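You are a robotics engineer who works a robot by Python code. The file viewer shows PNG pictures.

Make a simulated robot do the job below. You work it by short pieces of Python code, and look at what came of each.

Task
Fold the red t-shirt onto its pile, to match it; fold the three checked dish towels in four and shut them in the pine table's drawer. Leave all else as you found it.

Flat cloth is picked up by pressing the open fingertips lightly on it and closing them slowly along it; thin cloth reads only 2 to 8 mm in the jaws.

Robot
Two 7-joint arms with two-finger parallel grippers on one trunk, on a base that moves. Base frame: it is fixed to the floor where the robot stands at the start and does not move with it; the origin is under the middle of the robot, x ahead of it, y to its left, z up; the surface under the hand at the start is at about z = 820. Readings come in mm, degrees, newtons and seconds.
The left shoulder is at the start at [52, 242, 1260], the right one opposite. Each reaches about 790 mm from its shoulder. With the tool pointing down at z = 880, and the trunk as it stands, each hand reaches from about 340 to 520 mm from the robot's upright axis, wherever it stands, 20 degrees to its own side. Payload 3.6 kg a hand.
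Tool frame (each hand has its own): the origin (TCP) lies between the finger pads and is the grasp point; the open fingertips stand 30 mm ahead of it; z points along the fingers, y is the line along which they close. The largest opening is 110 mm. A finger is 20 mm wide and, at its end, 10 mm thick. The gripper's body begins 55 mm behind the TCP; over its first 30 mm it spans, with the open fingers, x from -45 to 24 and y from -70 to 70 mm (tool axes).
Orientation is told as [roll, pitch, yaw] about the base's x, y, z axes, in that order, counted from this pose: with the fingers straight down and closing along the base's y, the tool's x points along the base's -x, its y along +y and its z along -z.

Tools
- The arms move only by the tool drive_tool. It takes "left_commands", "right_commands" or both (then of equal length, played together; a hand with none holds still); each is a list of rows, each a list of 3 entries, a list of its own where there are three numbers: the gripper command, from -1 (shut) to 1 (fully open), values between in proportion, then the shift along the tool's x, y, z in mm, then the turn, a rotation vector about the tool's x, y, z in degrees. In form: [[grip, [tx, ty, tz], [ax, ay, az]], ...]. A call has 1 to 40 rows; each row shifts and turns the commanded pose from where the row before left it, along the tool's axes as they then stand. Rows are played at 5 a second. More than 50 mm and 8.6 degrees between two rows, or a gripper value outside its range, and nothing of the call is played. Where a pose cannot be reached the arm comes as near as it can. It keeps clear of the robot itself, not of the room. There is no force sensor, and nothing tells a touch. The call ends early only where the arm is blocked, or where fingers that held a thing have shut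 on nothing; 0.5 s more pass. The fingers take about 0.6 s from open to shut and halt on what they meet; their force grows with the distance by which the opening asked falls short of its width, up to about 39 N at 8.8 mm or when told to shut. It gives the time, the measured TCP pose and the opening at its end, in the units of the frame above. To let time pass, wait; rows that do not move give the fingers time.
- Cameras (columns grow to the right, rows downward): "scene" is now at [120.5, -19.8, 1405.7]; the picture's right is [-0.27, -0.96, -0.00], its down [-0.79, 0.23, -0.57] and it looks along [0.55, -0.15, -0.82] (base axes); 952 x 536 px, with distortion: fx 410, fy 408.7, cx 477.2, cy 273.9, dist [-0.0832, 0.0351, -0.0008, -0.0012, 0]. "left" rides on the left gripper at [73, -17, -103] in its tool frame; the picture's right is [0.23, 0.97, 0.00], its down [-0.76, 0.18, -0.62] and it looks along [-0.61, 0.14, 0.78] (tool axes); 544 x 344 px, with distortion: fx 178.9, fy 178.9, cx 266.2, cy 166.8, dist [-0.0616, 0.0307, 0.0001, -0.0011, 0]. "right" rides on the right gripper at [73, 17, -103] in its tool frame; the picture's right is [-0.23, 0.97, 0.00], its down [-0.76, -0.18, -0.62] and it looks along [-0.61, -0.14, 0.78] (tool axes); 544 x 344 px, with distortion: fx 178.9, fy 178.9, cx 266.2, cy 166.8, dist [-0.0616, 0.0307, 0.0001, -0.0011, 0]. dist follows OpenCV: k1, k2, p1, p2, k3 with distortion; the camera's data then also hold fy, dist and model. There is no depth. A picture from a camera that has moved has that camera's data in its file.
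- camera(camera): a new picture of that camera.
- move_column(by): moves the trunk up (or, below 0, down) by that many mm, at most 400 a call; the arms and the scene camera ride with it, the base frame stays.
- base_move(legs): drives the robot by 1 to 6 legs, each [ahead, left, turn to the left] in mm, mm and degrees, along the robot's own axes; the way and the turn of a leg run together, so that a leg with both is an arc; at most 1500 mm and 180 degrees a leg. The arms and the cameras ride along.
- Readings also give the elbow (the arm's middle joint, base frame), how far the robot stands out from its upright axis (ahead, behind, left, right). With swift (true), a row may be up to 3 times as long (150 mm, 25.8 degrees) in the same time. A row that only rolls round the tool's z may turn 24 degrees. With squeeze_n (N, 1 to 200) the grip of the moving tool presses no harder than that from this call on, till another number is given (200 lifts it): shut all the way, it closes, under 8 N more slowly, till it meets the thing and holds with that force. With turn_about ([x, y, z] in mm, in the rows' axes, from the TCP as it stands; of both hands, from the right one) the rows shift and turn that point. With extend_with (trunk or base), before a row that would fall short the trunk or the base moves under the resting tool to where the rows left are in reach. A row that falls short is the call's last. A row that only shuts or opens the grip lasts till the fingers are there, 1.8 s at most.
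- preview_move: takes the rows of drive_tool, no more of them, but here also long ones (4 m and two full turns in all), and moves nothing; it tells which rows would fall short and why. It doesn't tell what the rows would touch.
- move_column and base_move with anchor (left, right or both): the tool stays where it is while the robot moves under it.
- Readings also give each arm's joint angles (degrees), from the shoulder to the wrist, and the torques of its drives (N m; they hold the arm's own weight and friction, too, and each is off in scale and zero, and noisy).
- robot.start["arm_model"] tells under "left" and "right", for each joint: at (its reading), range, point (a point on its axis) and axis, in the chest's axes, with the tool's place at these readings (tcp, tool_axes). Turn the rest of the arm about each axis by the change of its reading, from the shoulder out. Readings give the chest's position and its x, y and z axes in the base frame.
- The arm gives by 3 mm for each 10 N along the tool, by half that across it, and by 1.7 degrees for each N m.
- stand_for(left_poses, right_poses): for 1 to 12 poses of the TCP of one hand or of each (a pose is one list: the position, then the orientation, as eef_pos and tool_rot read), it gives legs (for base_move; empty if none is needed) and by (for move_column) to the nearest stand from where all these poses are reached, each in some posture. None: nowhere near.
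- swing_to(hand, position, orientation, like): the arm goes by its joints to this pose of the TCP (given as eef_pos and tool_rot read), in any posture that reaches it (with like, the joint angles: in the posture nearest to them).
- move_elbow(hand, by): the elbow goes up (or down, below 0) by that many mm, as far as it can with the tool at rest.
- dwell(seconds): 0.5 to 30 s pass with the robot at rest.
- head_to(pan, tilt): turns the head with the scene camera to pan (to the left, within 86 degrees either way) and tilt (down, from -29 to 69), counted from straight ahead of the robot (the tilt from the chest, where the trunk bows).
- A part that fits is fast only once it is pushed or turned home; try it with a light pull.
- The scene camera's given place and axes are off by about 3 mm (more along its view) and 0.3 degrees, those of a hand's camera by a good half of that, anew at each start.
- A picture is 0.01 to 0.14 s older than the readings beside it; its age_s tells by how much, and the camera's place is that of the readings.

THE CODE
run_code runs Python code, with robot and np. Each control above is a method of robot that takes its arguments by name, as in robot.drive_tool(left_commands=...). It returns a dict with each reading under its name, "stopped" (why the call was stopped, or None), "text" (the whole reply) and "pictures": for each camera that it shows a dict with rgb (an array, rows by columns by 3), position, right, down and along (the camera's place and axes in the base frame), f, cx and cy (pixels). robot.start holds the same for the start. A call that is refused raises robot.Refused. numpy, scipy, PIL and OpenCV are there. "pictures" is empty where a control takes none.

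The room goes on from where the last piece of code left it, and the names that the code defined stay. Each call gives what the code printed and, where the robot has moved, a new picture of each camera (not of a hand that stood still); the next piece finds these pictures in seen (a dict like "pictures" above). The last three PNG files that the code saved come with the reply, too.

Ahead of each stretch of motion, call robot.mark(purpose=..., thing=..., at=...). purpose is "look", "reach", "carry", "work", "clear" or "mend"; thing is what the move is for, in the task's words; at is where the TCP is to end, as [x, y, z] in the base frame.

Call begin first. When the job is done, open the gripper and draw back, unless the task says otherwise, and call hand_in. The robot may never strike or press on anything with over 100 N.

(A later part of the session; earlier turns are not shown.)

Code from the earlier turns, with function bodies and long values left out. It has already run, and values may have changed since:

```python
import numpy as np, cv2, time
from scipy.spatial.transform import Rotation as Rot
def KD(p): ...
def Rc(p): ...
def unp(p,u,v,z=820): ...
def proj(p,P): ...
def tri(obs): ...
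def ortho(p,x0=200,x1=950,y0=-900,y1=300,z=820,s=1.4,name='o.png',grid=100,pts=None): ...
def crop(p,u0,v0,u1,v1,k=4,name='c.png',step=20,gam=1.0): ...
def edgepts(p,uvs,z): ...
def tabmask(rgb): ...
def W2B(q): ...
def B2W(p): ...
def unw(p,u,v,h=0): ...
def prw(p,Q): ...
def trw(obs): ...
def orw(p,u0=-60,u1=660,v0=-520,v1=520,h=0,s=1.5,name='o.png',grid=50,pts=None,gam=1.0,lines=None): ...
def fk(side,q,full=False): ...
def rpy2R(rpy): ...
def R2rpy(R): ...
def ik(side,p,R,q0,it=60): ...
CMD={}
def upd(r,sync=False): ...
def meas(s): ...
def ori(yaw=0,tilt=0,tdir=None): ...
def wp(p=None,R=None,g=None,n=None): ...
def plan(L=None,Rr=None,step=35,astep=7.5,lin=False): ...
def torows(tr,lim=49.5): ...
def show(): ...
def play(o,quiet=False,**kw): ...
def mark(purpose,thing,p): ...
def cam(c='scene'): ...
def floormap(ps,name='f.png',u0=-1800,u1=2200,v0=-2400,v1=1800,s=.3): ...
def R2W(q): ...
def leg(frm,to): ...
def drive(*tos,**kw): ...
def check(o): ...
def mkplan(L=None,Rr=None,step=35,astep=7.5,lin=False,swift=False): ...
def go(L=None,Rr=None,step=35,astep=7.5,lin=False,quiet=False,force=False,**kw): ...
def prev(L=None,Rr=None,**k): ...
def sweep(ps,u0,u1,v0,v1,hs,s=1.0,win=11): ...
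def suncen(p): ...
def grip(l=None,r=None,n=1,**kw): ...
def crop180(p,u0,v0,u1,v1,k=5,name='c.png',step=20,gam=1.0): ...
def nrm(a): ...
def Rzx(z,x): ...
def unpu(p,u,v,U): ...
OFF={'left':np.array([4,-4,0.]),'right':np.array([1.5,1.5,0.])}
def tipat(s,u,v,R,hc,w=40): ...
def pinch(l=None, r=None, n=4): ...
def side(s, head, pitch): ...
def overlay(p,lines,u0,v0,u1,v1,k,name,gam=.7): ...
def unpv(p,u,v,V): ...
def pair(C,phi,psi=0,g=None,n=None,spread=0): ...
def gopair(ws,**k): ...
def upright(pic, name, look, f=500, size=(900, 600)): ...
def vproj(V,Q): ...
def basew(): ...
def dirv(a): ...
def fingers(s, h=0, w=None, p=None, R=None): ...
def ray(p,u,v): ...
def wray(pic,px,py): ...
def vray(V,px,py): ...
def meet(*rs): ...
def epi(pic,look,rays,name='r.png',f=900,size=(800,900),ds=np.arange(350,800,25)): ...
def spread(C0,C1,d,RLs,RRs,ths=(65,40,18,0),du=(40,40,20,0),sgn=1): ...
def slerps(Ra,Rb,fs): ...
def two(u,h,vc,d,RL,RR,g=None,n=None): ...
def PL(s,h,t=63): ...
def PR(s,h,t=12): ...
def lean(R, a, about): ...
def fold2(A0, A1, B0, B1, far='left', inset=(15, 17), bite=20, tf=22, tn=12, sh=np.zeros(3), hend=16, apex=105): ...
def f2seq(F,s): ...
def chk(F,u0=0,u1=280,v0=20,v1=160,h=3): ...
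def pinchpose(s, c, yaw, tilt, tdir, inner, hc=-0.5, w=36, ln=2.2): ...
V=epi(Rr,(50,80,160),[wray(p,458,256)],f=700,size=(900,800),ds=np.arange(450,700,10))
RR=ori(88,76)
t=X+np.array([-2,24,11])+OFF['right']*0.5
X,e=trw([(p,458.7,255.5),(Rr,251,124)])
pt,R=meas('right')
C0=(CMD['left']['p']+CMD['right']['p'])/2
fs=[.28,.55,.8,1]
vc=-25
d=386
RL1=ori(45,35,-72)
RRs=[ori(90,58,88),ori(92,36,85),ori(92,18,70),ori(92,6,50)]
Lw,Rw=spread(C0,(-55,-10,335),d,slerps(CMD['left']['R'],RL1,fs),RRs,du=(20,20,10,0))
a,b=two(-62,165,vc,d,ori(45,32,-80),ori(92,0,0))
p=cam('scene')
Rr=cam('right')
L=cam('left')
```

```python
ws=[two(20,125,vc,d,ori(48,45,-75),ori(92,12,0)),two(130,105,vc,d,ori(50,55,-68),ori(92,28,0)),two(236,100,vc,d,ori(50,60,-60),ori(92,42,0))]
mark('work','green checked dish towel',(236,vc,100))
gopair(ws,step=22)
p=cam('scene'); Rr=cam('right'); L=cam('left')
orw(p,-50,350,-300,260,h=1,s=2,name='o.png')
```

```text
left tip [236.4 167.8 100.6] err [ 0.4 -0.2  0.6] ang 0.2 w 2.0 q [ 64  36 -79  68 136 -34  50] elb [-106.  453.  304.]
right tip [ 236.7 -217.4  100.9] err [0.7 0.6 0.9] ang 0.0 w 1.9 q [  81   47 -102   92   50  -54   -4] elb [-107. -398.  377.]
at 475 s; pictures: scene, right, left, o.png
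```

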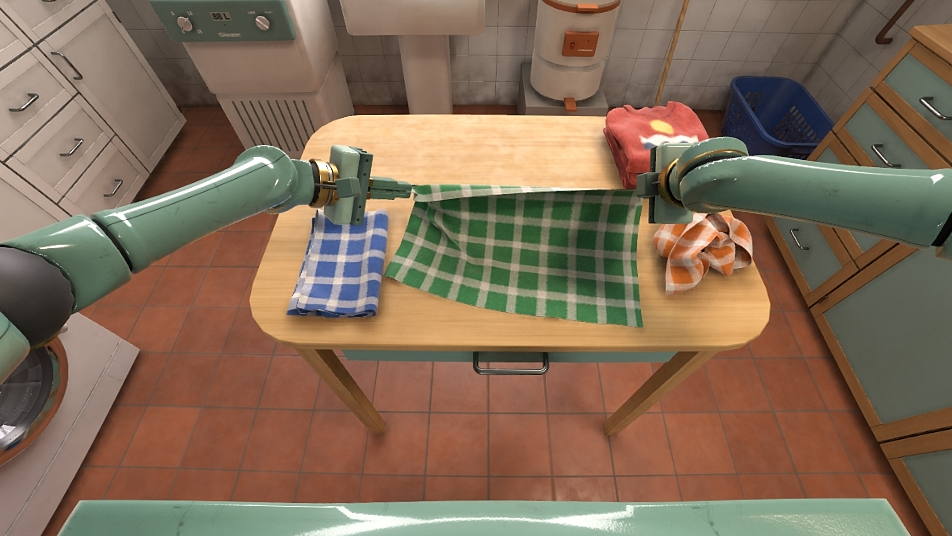

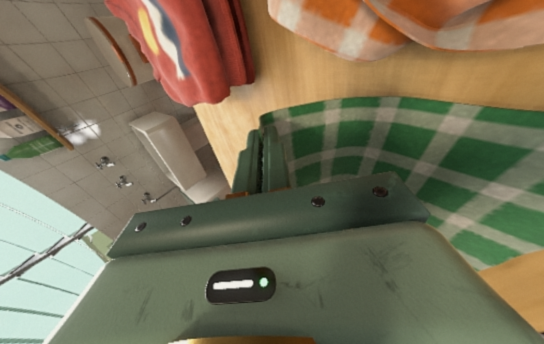

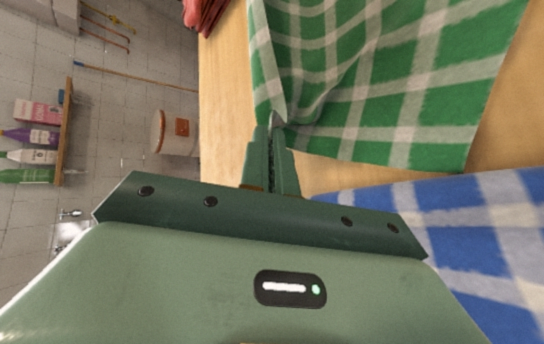

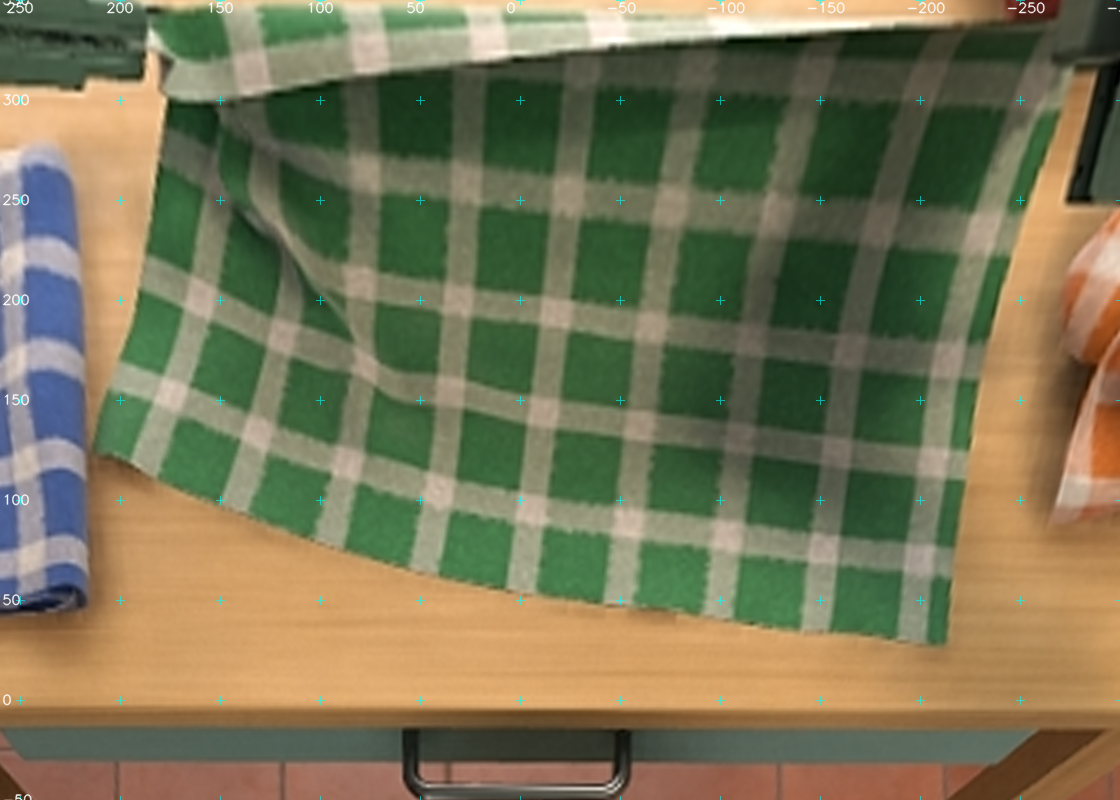

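```python
crop(p,370,165,490,290,8,'c.png',gam=.7); crop180(L,220,40,380,190,6,'l.png',gam=.7); upright(Rr,'r.png',(225,150,80),f=1800,size=(900,700));
```

```text
at 475 s; pictures: c.png, l.png, r.png
```

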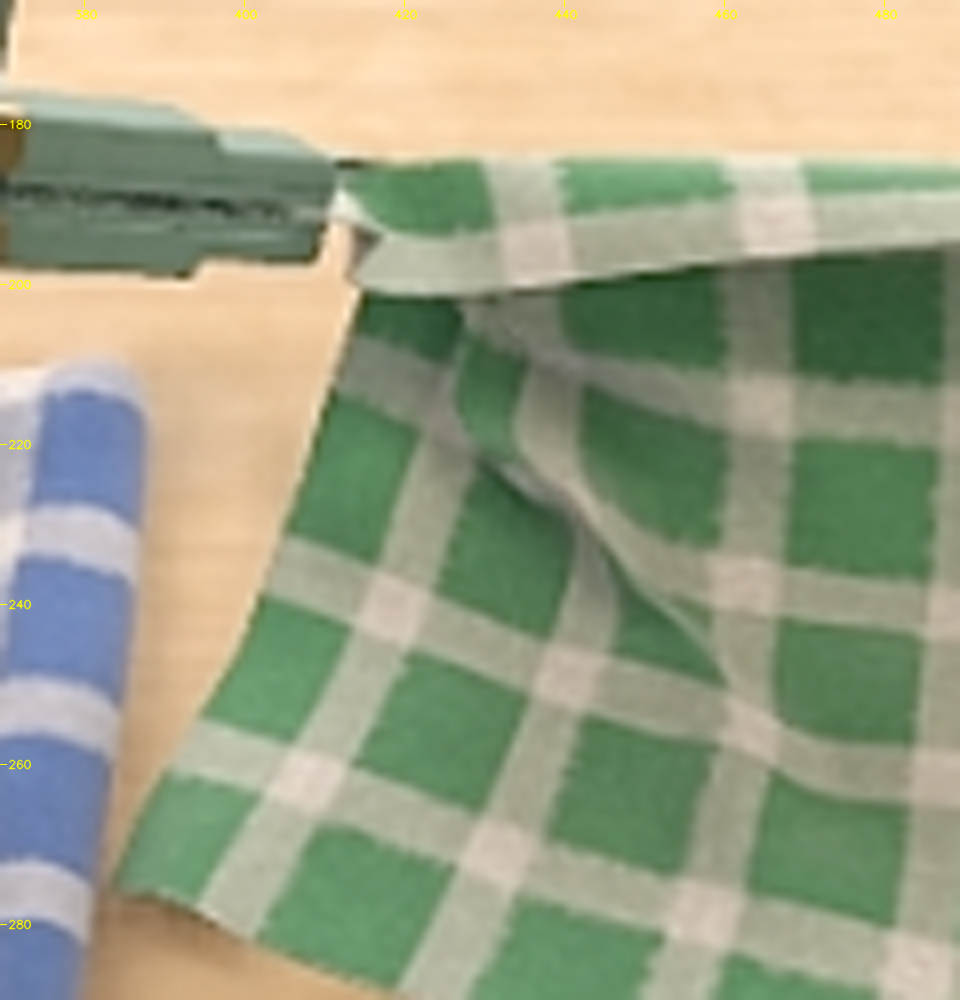

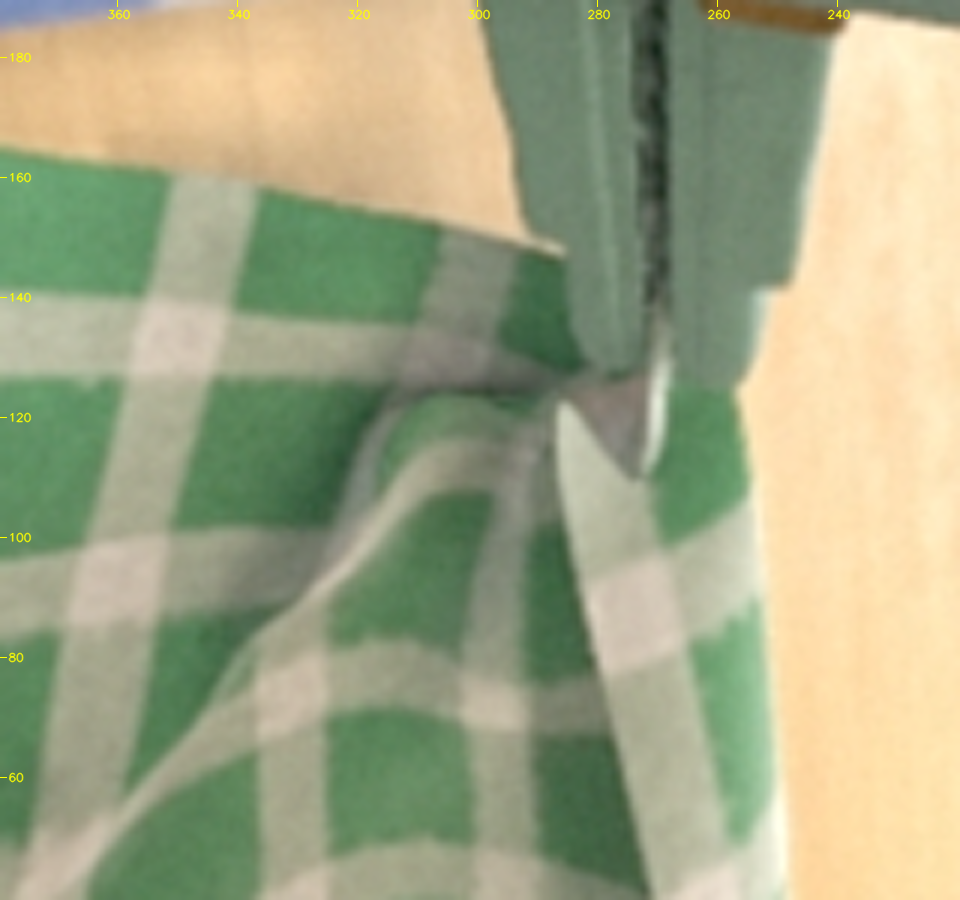

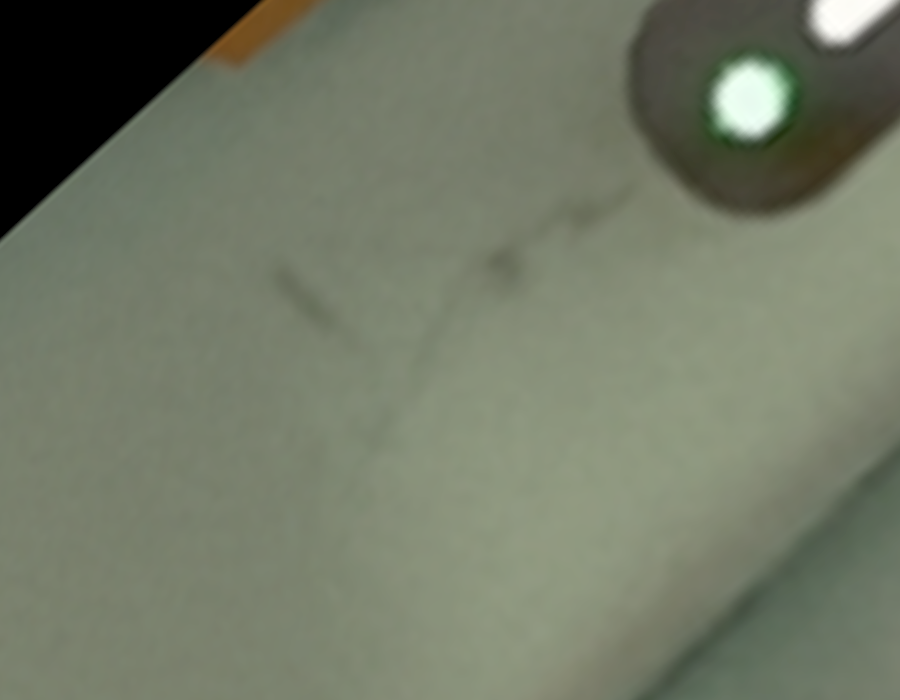

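```python
mark('mend','green checked dish towel',(280,168,28))
go([wp((262,168,62),ori(35,52,-50)),wp((280,168,28),ori(20,44,-38))],[wp((255,-218,80)),wp((272,-218,58),ori(92,48,0))],step=20,quiet=True)
go([wp((282,170,30),g=40,n=2),wp((270,200,80),ori(0,40,-35)),wp((215,235,130),ori(-25,25,-35))],None,step=30)
p=cam('scene'); L=cam('left')
crop(p,370,165,490,290,8,'c.png',gam=.7); upright(L,'l.png',(260,150,10),f=800,size=(900,700));
```

```text
left tip [215.  235.6 131. ] err [-0.   0.6  1. ] ang 0.3 w 40.0 q [  98   36 -115   83  102  -49   37] elb [-71. 457. 441.]
right tip [ 272.4 -217.4   58.5] err [0.4 0.6 0.5] ang 0.1 w 1.9 q [  73   41 -100   79   34  -45    0] elb [ -97. -371.  339.]
at 480 s; pictures: scene, right, left, c.png, l.png
```

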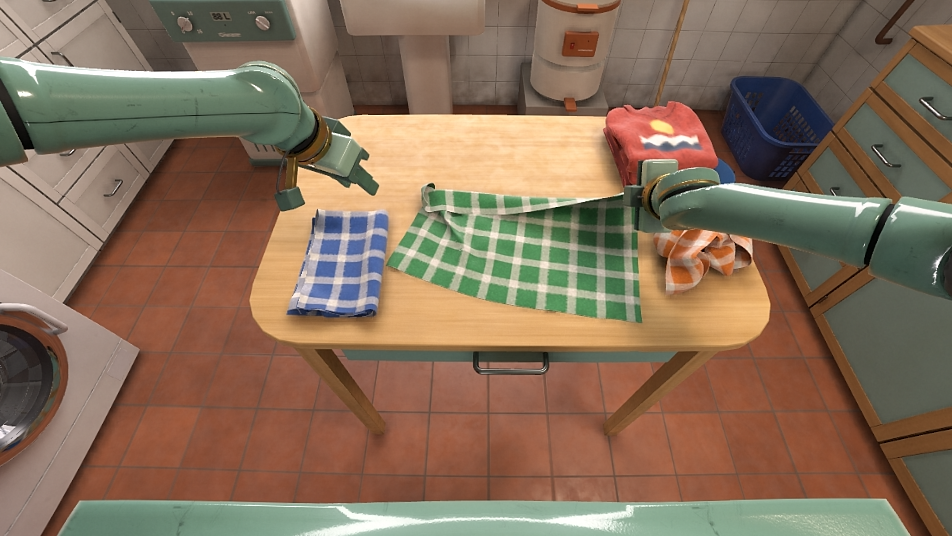

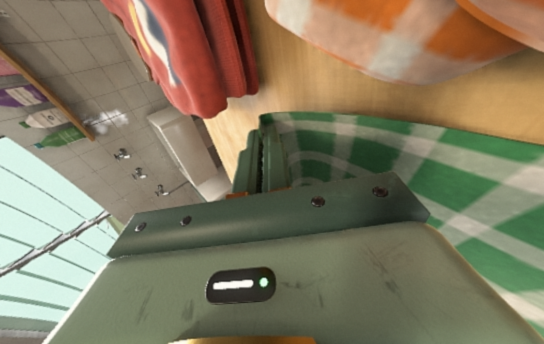

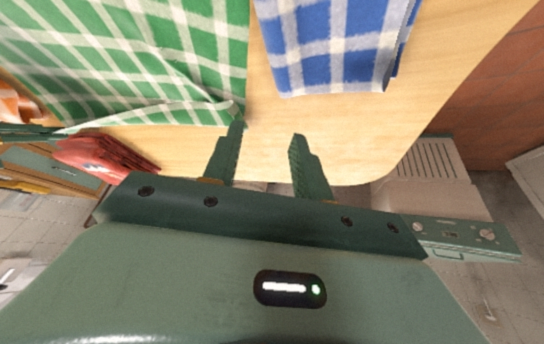

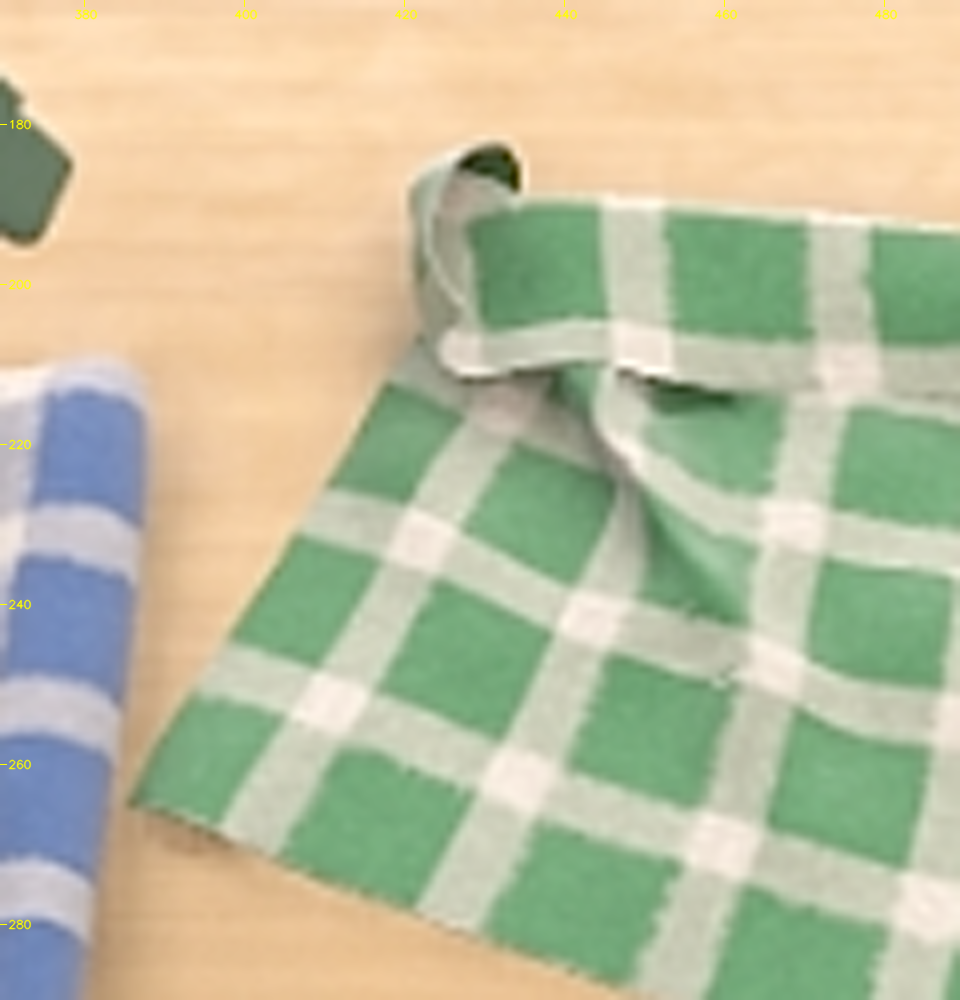

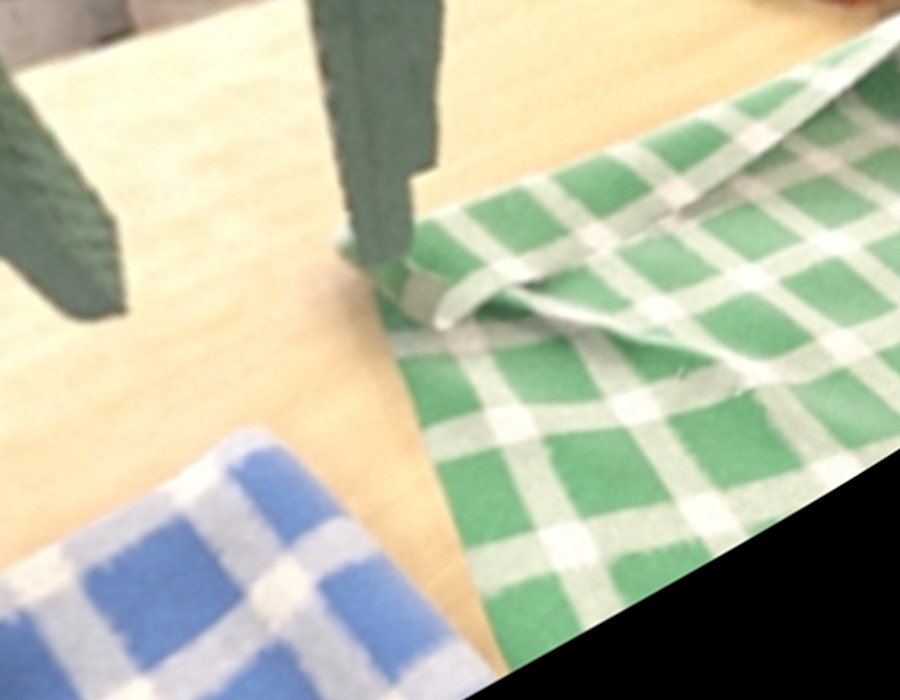

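```python
mark('mend','green checked dish towel',(75,-30,585))
Rw=[wp((235,-170,240),ori(92,42,5)),wp((160,-95,440),ori(92,36,5)),wp((80,-30,585),ori(92,28,0))]
Lw=[wp((165,260,160),ori(-50,38,-50)),wp((110,270,175),ori(-70,55,-70)),wp((70,250,185),ori(-78,70,-78),g=44)]
go(Lw,Rw,step=42)
upd(robot.dwell(seconds=2))
p=cam('scene'); L=cam('left')
crop(p,430,0,660,320,3,'c.png',gam=.8); V=epi(L,(80,-30,230),[],f=1000,size=(800,900),name='l.png')
```

```text
left tip [ 70.4 249.6 185.6] err [ 0.4 -0.4  0.6] ang 0.1 w 43.0 q [ 55  67 -72  99 164 -52 -80] elb [-222.  570.  353.]
right tip [ 78.6 -29.3 585.6] err [-1.4  0.7  0.6] ang 0.4 w 1.9 q [ 146   21  -95   84  150 -117   11] elb [-142. -273.  673.]
at 486 s; pictures: scene, right, left, c.png, l.png
```

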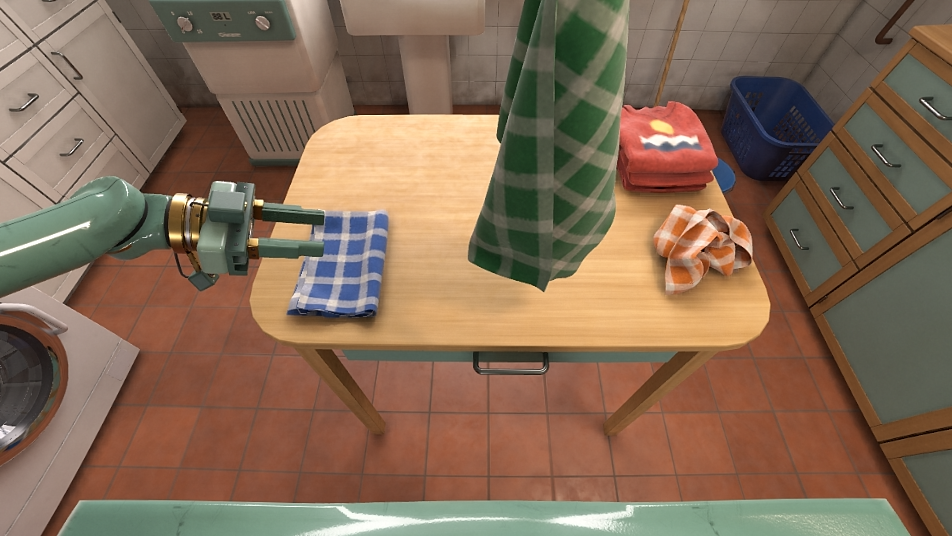

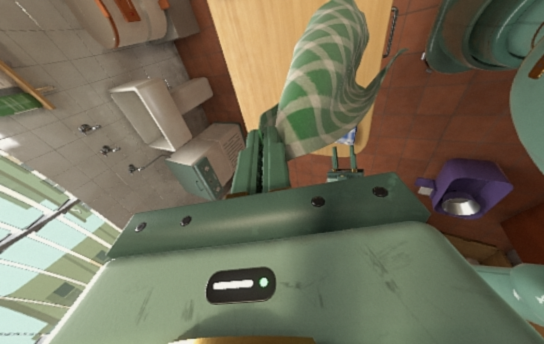

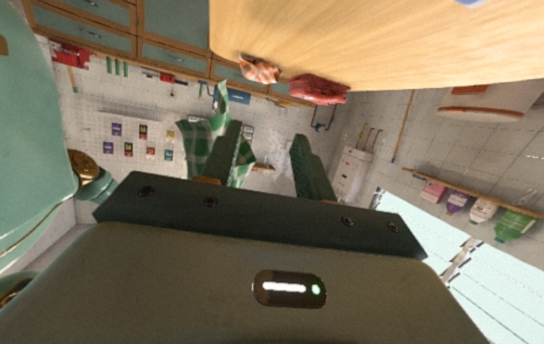

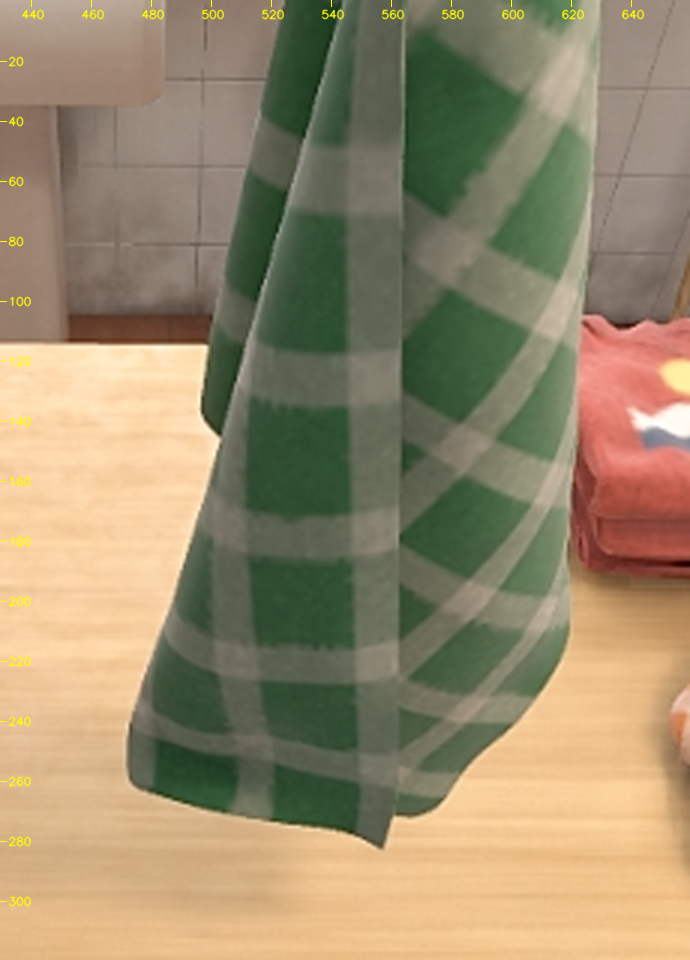

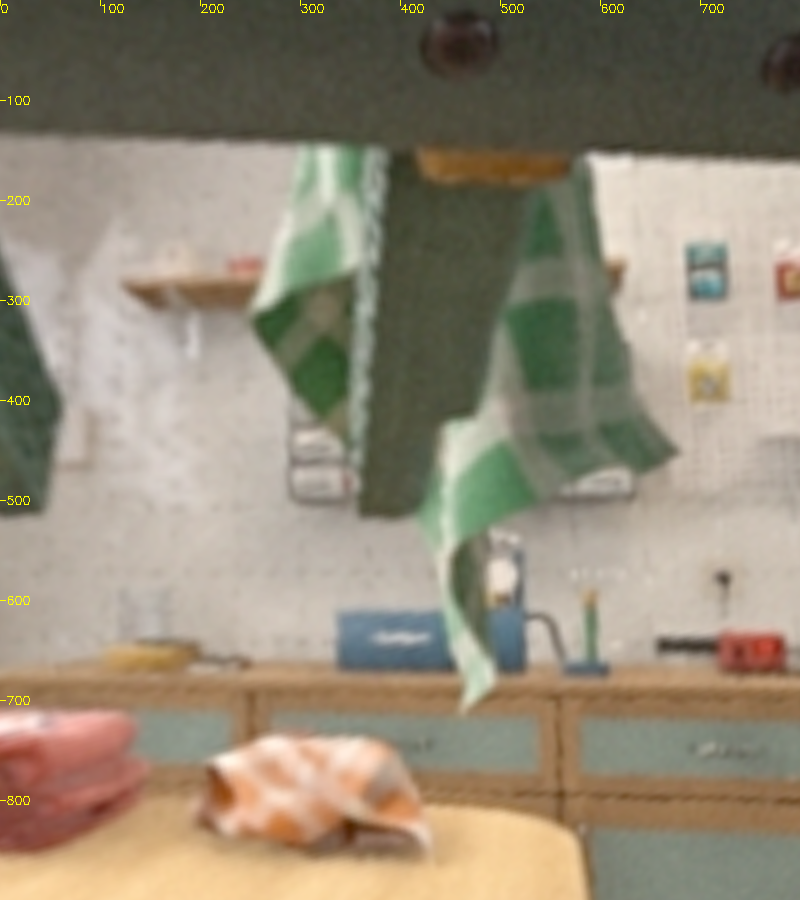

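```python
mark('mend','green checked dish towel',(85,-30,590))
go(None,[wp((85,-30,590),ori(-8,24,10))],astep=6)
upd(robot.dwell(seconds=2.5))
p=cam('scene'); L=cam('left')
crop(p,400,0,660,320,3,'c.png',gam=.8); V=epi(L,(60,0,200),[],f=1000,size=(800,900),name='l.png')
```

```text
left tip [ 70.3 250.1 185.9] err [0.3 0.1 0.9] ang 0.1 w 43.0 q [ 55  67 -72  99 164 -52 -80] elb [-222.  569.  352.]
right tip [ 84.2 -29.5 590.6] err [-0.8  0.5  0.6] ang 0.3 w 1.9 q [ 149   20 -102   77  157 -113  102] elb [-152. -268.  682.]
at 492 s; pictures: scene, right, c.png, l.png
```

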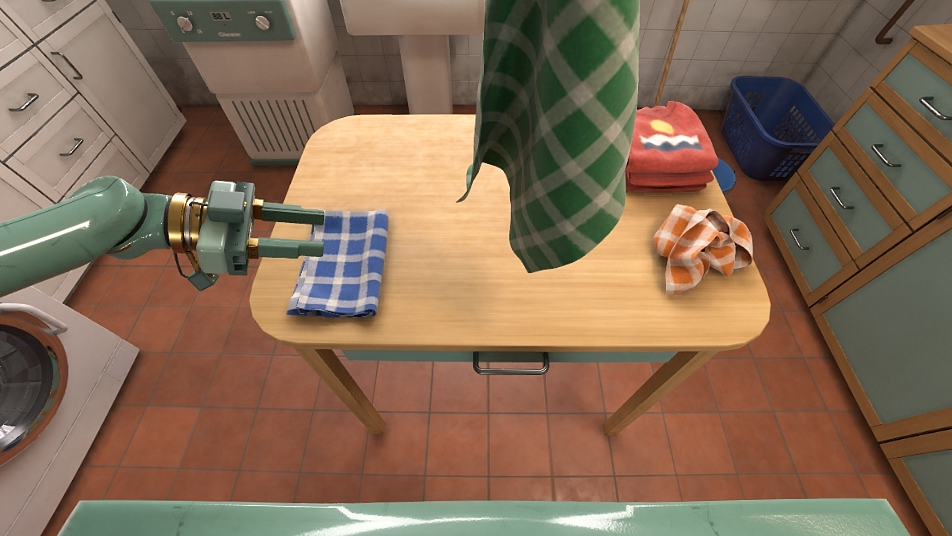

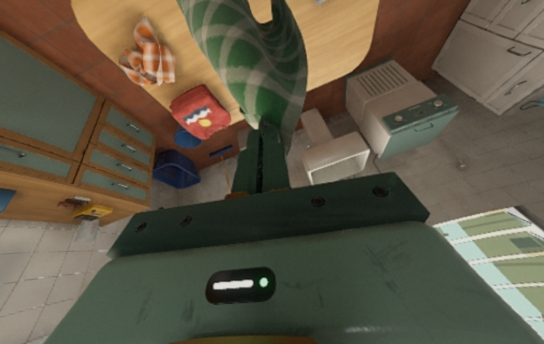

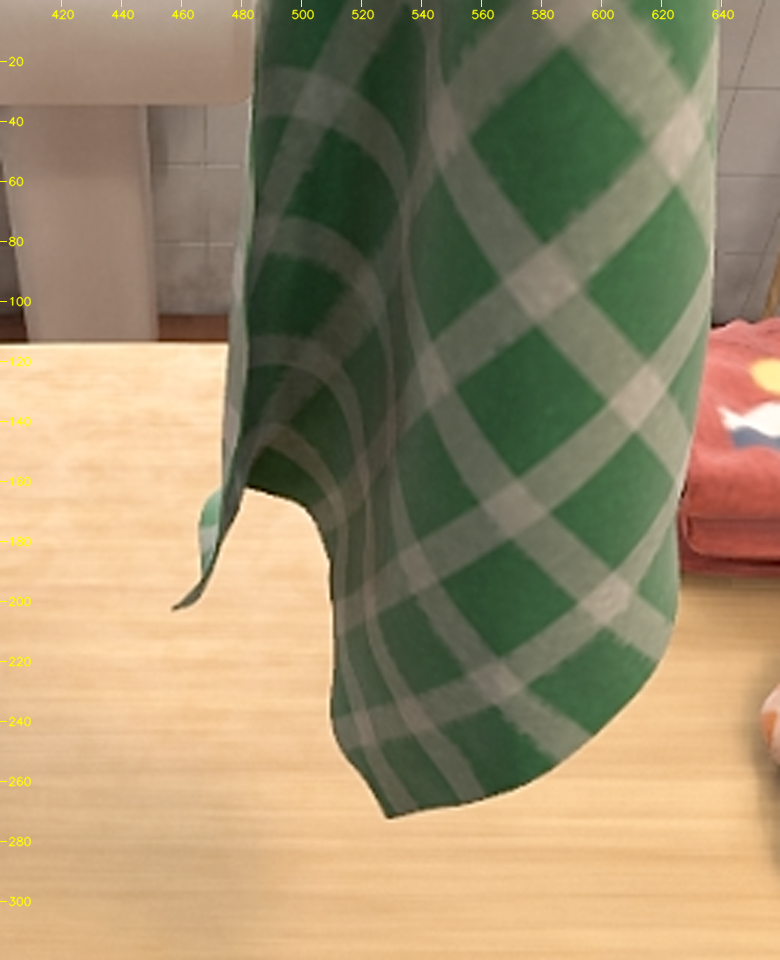

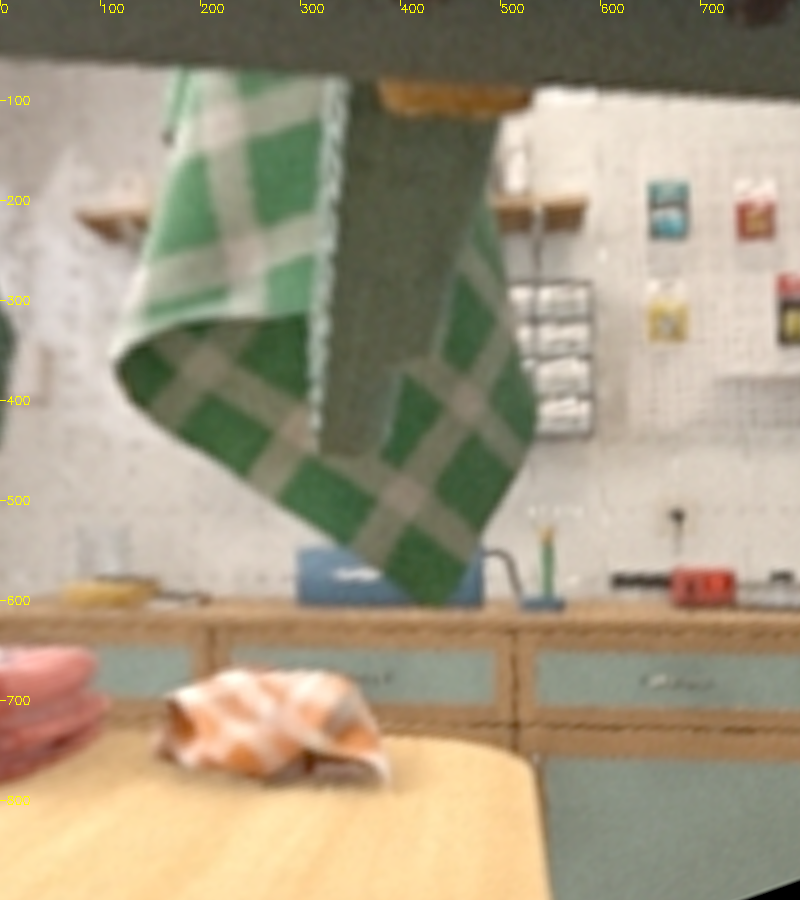

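```python
c,d=wray(p,457,202.5)
for u in (80,100,120,140,160): X=c+d*(u-c[0])/d[0]; print(X,np.linalg.norm(X-meas('right')[0]))
mark('reach','green checked dish towel',(55,135,205))
go([wp((55,135,205),ori(-40,78),g=50)],None,step=40)
p=cam('scene'); L=cam('left')
crop(p,400,110,560,250,5,'c.png',gam=.7)
V=epi(L,(120,75,195),[wray(p,457,202.5)],f=700,size=(900,800),ds=np.arange(450,700,10),name='l.png')
```

```text
[ 80.   76.7 225.4] 380.24594184585015
[100.   78.2 204.6] 400.9024330915259
[120.   79.8 183.8] 422.52303901781977
[140.   81.3 163.1] 444.9672451053938
[160.   82.8 142.3] 468.1166019339561
left tip [ 55.2 135.1 206. ] err [0.2 0.1 1. ] ang 0.1 w 49.0 q [ 64  58 -99 132 133  46 -95] elb [-180.  541.  336.]
right tip [ 84.5 -28.9 590.6] err [-0.5  1.1  0.6] ang 0.2 w 1.9 q [ 149   20 -102   77  157 -113  102] elb [-152. -269.  683.]
at 494 s; pictures: scene, left, c.png, l.png
```

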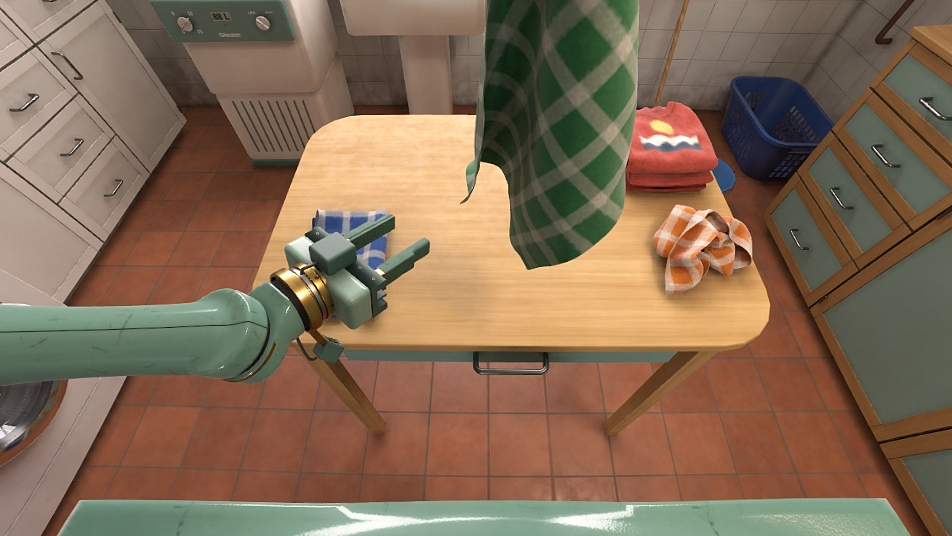

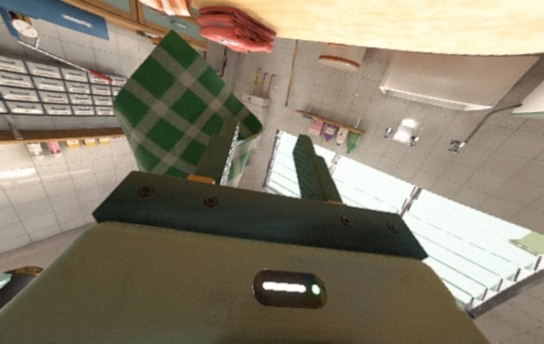

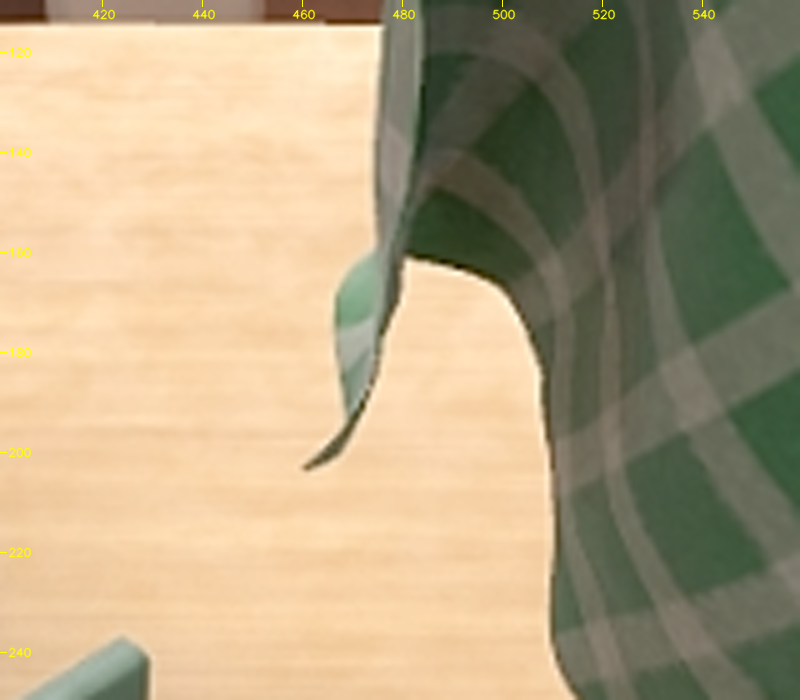

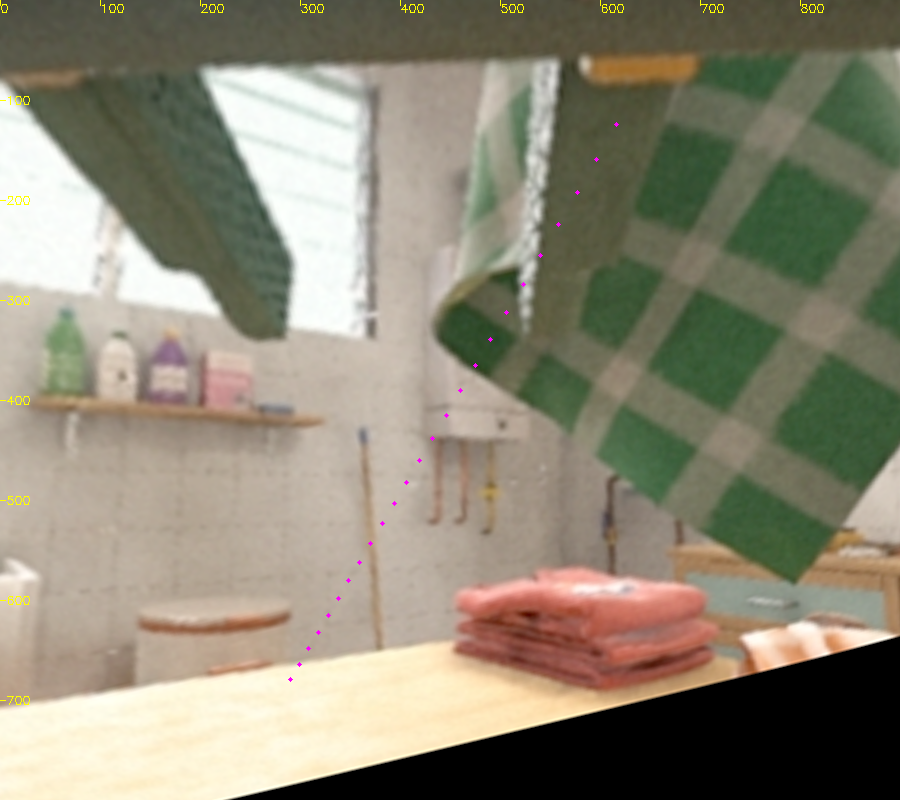

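```python
X,e=meet(wray(p,460,203),vray(V,532,268)); print(X,e)
RL=ori(-32,78); t=X-35*dirv(-32)+[2,-6,12]
go([wp(t,RL,g=44)],None,step=30)
p=cam('scene'); L=cam('left')
crop(p,400,110,560,250,5,'c.png',gam=.7); crop180(L,200,70,350,200,6,'d.png',gam=.6)
```

```text
[ 77.9  74.5 229.1] [1.6 1.6]
left tip [ 50.1  87.2 241.5] err [-0.1  0.1  0.4] ang 0.2 w 43.0 q [  66   44  -98  138  136   75 -114] elb [-127.  488.  318.]
right tip [ 84.5 -29.  590.6] err [-0.5  1.   0.6] ang 0.2 w 1.9 q [ 149   20 -102   77  157 -113  102] elb [-152. -269.  683.]
at 496 s; pictures: scene, left, c.png, d.png
```

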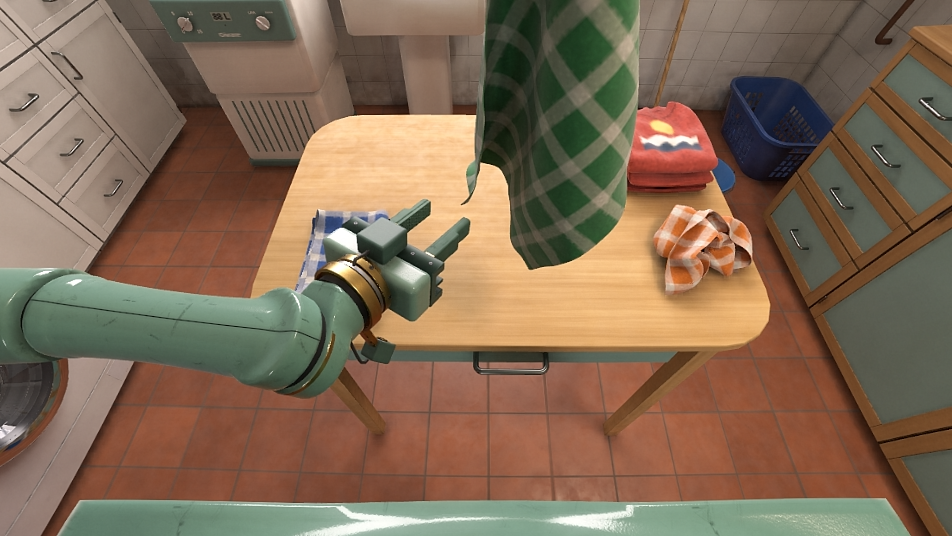

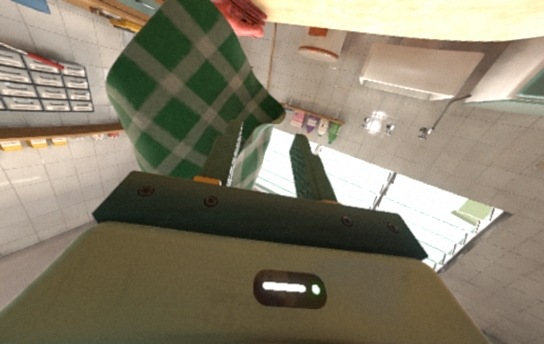

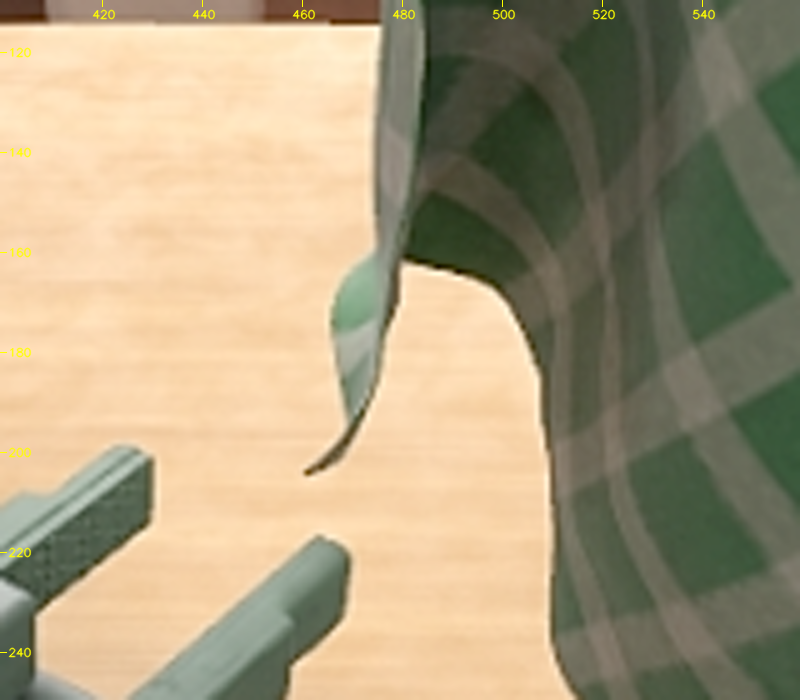

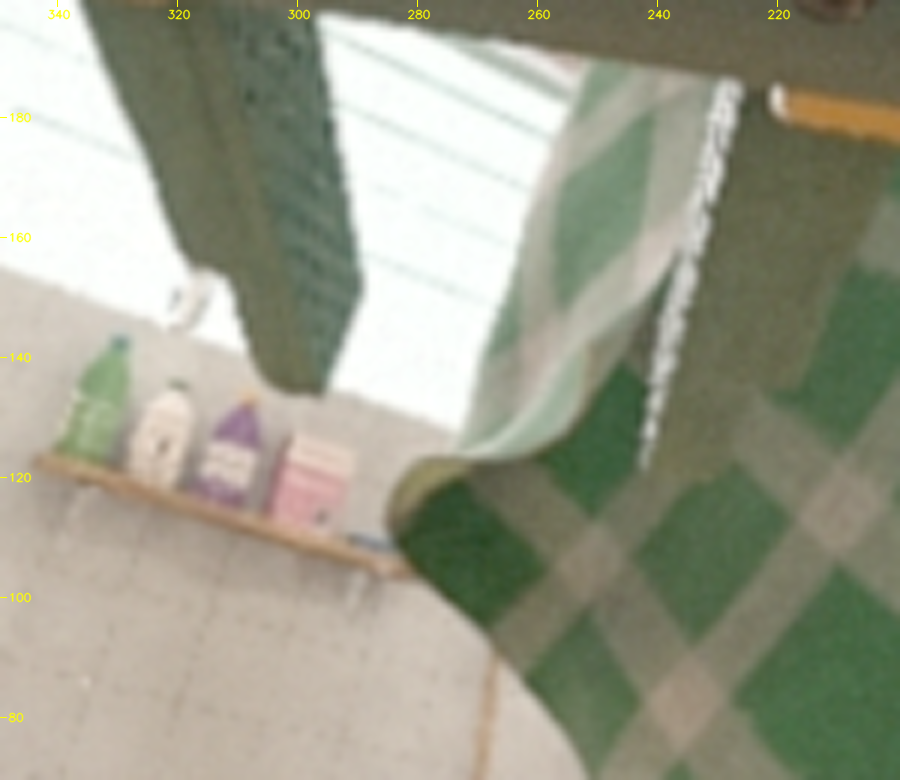

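```python
X,e=trw([(p,460.2,204.3),(L,251.5,140)]); X2,e2=trw([(p,468,196),(L,262,124)]); print(X,e,X2,e2)
t=X+np.array([22,-13,9.])+[1,-1,0]; print(t)
go([wp(t,ori(-28,78))],None,step=16)
p=cam('scene'); L=cam('left')
crop(p,400,110,560,250,5,'c.png',gam=.7); crop180(L,200,70,350,200,6,'d.png',gam=.6)
```

```text
[ 54.5  71.5 249.9] [0. 0.] [ 79.5  64.4 238.6] [1. 1.]
[ 77.5  57.5 258.9]
left tip [ 78.1  57.6 259.5] err [0.6 0.1 0.6] ang 0.1 w 43.0 q [  70   35  -96  133  139   85 -118] elb [-93. 447. 320.]
right tip [ 84.5 -29.2 590.6] err [-0.5  0.8  0.6] ang 0.2 w 1.9 q [ 149   20 -102   77  157 -113  102] elb [-152. -268.  682.]
at 497 s; pictures: scene, left, c.png, d.png
```

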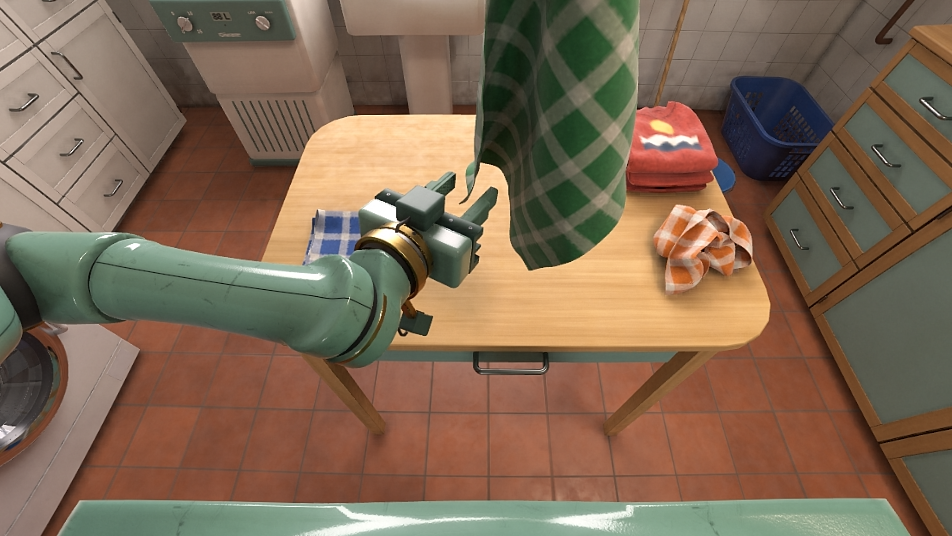

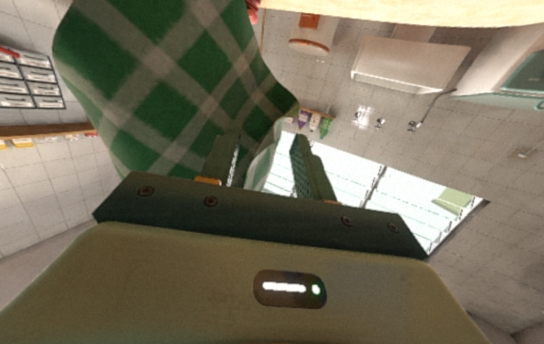

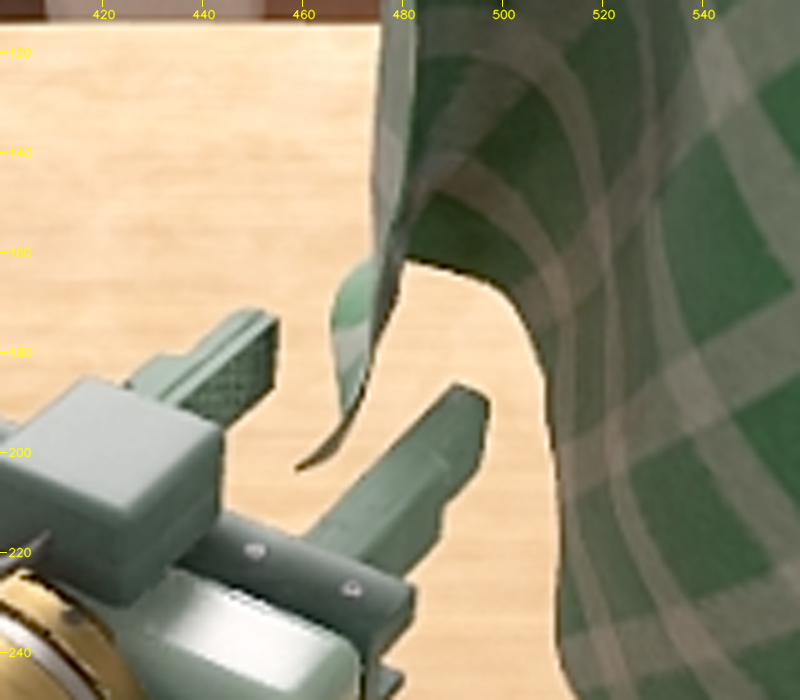

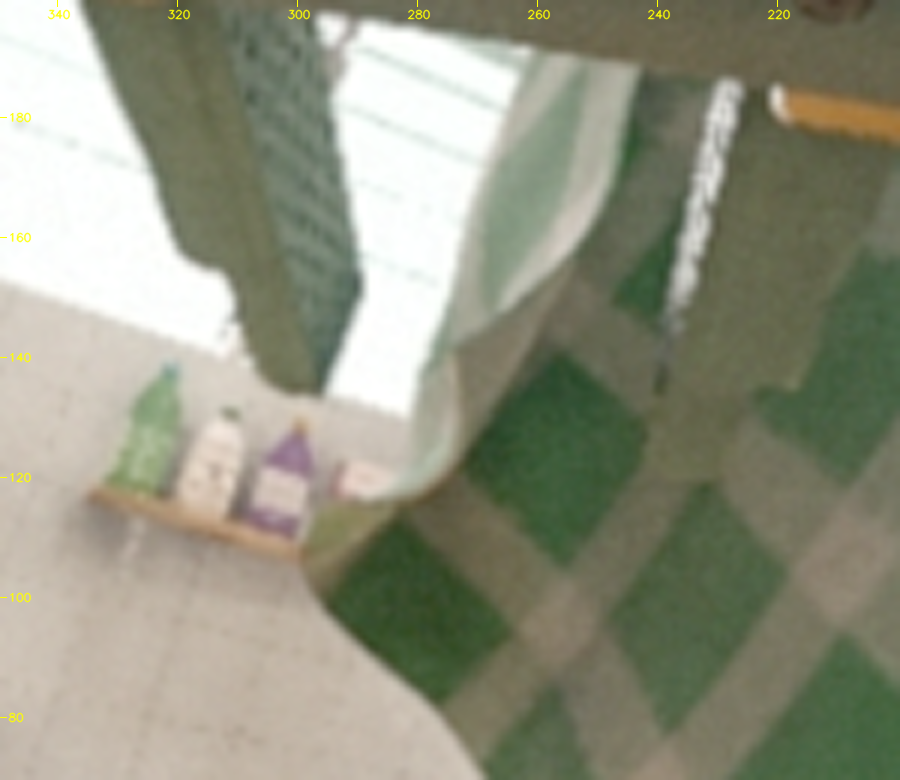

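```python
go([wp(CMD['left']['p']+[-3,2,-2],g=0,n=4)],None)
C0=(CMD['left']['p']+CMD['right']['p'])/2; fs=[.28,.55,.8,1]; d=380
def spread2(pL0,pR0,pL1,pR1,RLs,RRs,fs,dist):
    C0=(pL0+pR0)/2; C1=(np.array(pL1)+pR1)/2; e0=nrm(pL0-pR0); e1=nrm(np.array(pL1,float)-pR1)
    rv=np.cross(e0,e1); an=np.arccos(e0@e1); Lw=[];Rw=[]
    for f,a,b,dd in zip(fs,RLs,RRs,dist):
        e=Rot.from_rotvec(nrm(rv)*an*f).apply(e0); C=C0*(1-f)+C1*f
        Lw.append(wp(C+e*dd/2,a)); Rw.append(wp(C-e*dd/2,b))
    return Lw,Rw
for RLs in ([ori(-55,68,-55),ori(-78,48,-78),ori(-88,25,-85),ori(-90,8,-80)],[ori(-45,62,-45),ori(-70,42,-65),ori(-85,22,-75),ori(-90,8,-80)]):
    Lw,Rw=spread2(CMD['left']['p'],CMD['right']['p'],np.array((-50,180,335)),np.array((-50,-200,335)),RLs,slerps(CMD['right']['R'],ori(92,6,50),fs),fs,[350,360,370,380])
    prev(Lw,Rw)
```

```text
left tip [ 75.4  58.6 257.6] err [ 0.9 -0.9  0.7] ang 0.1 w 1.9 q [  70   35  -96  133  139   85 -118] elb [-94. 448. 319.]
right tip [ 84.7 -29.6 590.5] err [-0.3  0.4  0.5] ang 0.2 w 1.9 q [ 149   20 -102   77  157 -113  102] elb [-152. -269.  682.]
16 rows: left hand would fall short: row 8, 9, 10, 11, 12, 13, 14, 15, 16 (row 8: joint 3, 5 at its end (1 is at the shoulder); short by 11.0 mm and 6.0 degrees; another posture of the arm reaches the last pose; with extend_with the robot looks for a place from which the rows are in reach)
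16 rows: left hand would fall short: row 6, 7, 8, 9, 10, 11, 12, 13, 14, 15, 16 (row 6: joint 3, 5 at its end (1 is at the shoulder); short by 8.0 mm and 4.0 degrees; another posture of the arm reaches the last pose; with extend_with the robot looks for a place from which the rows are in reach)
at 498 s; pictures: scene, left
```

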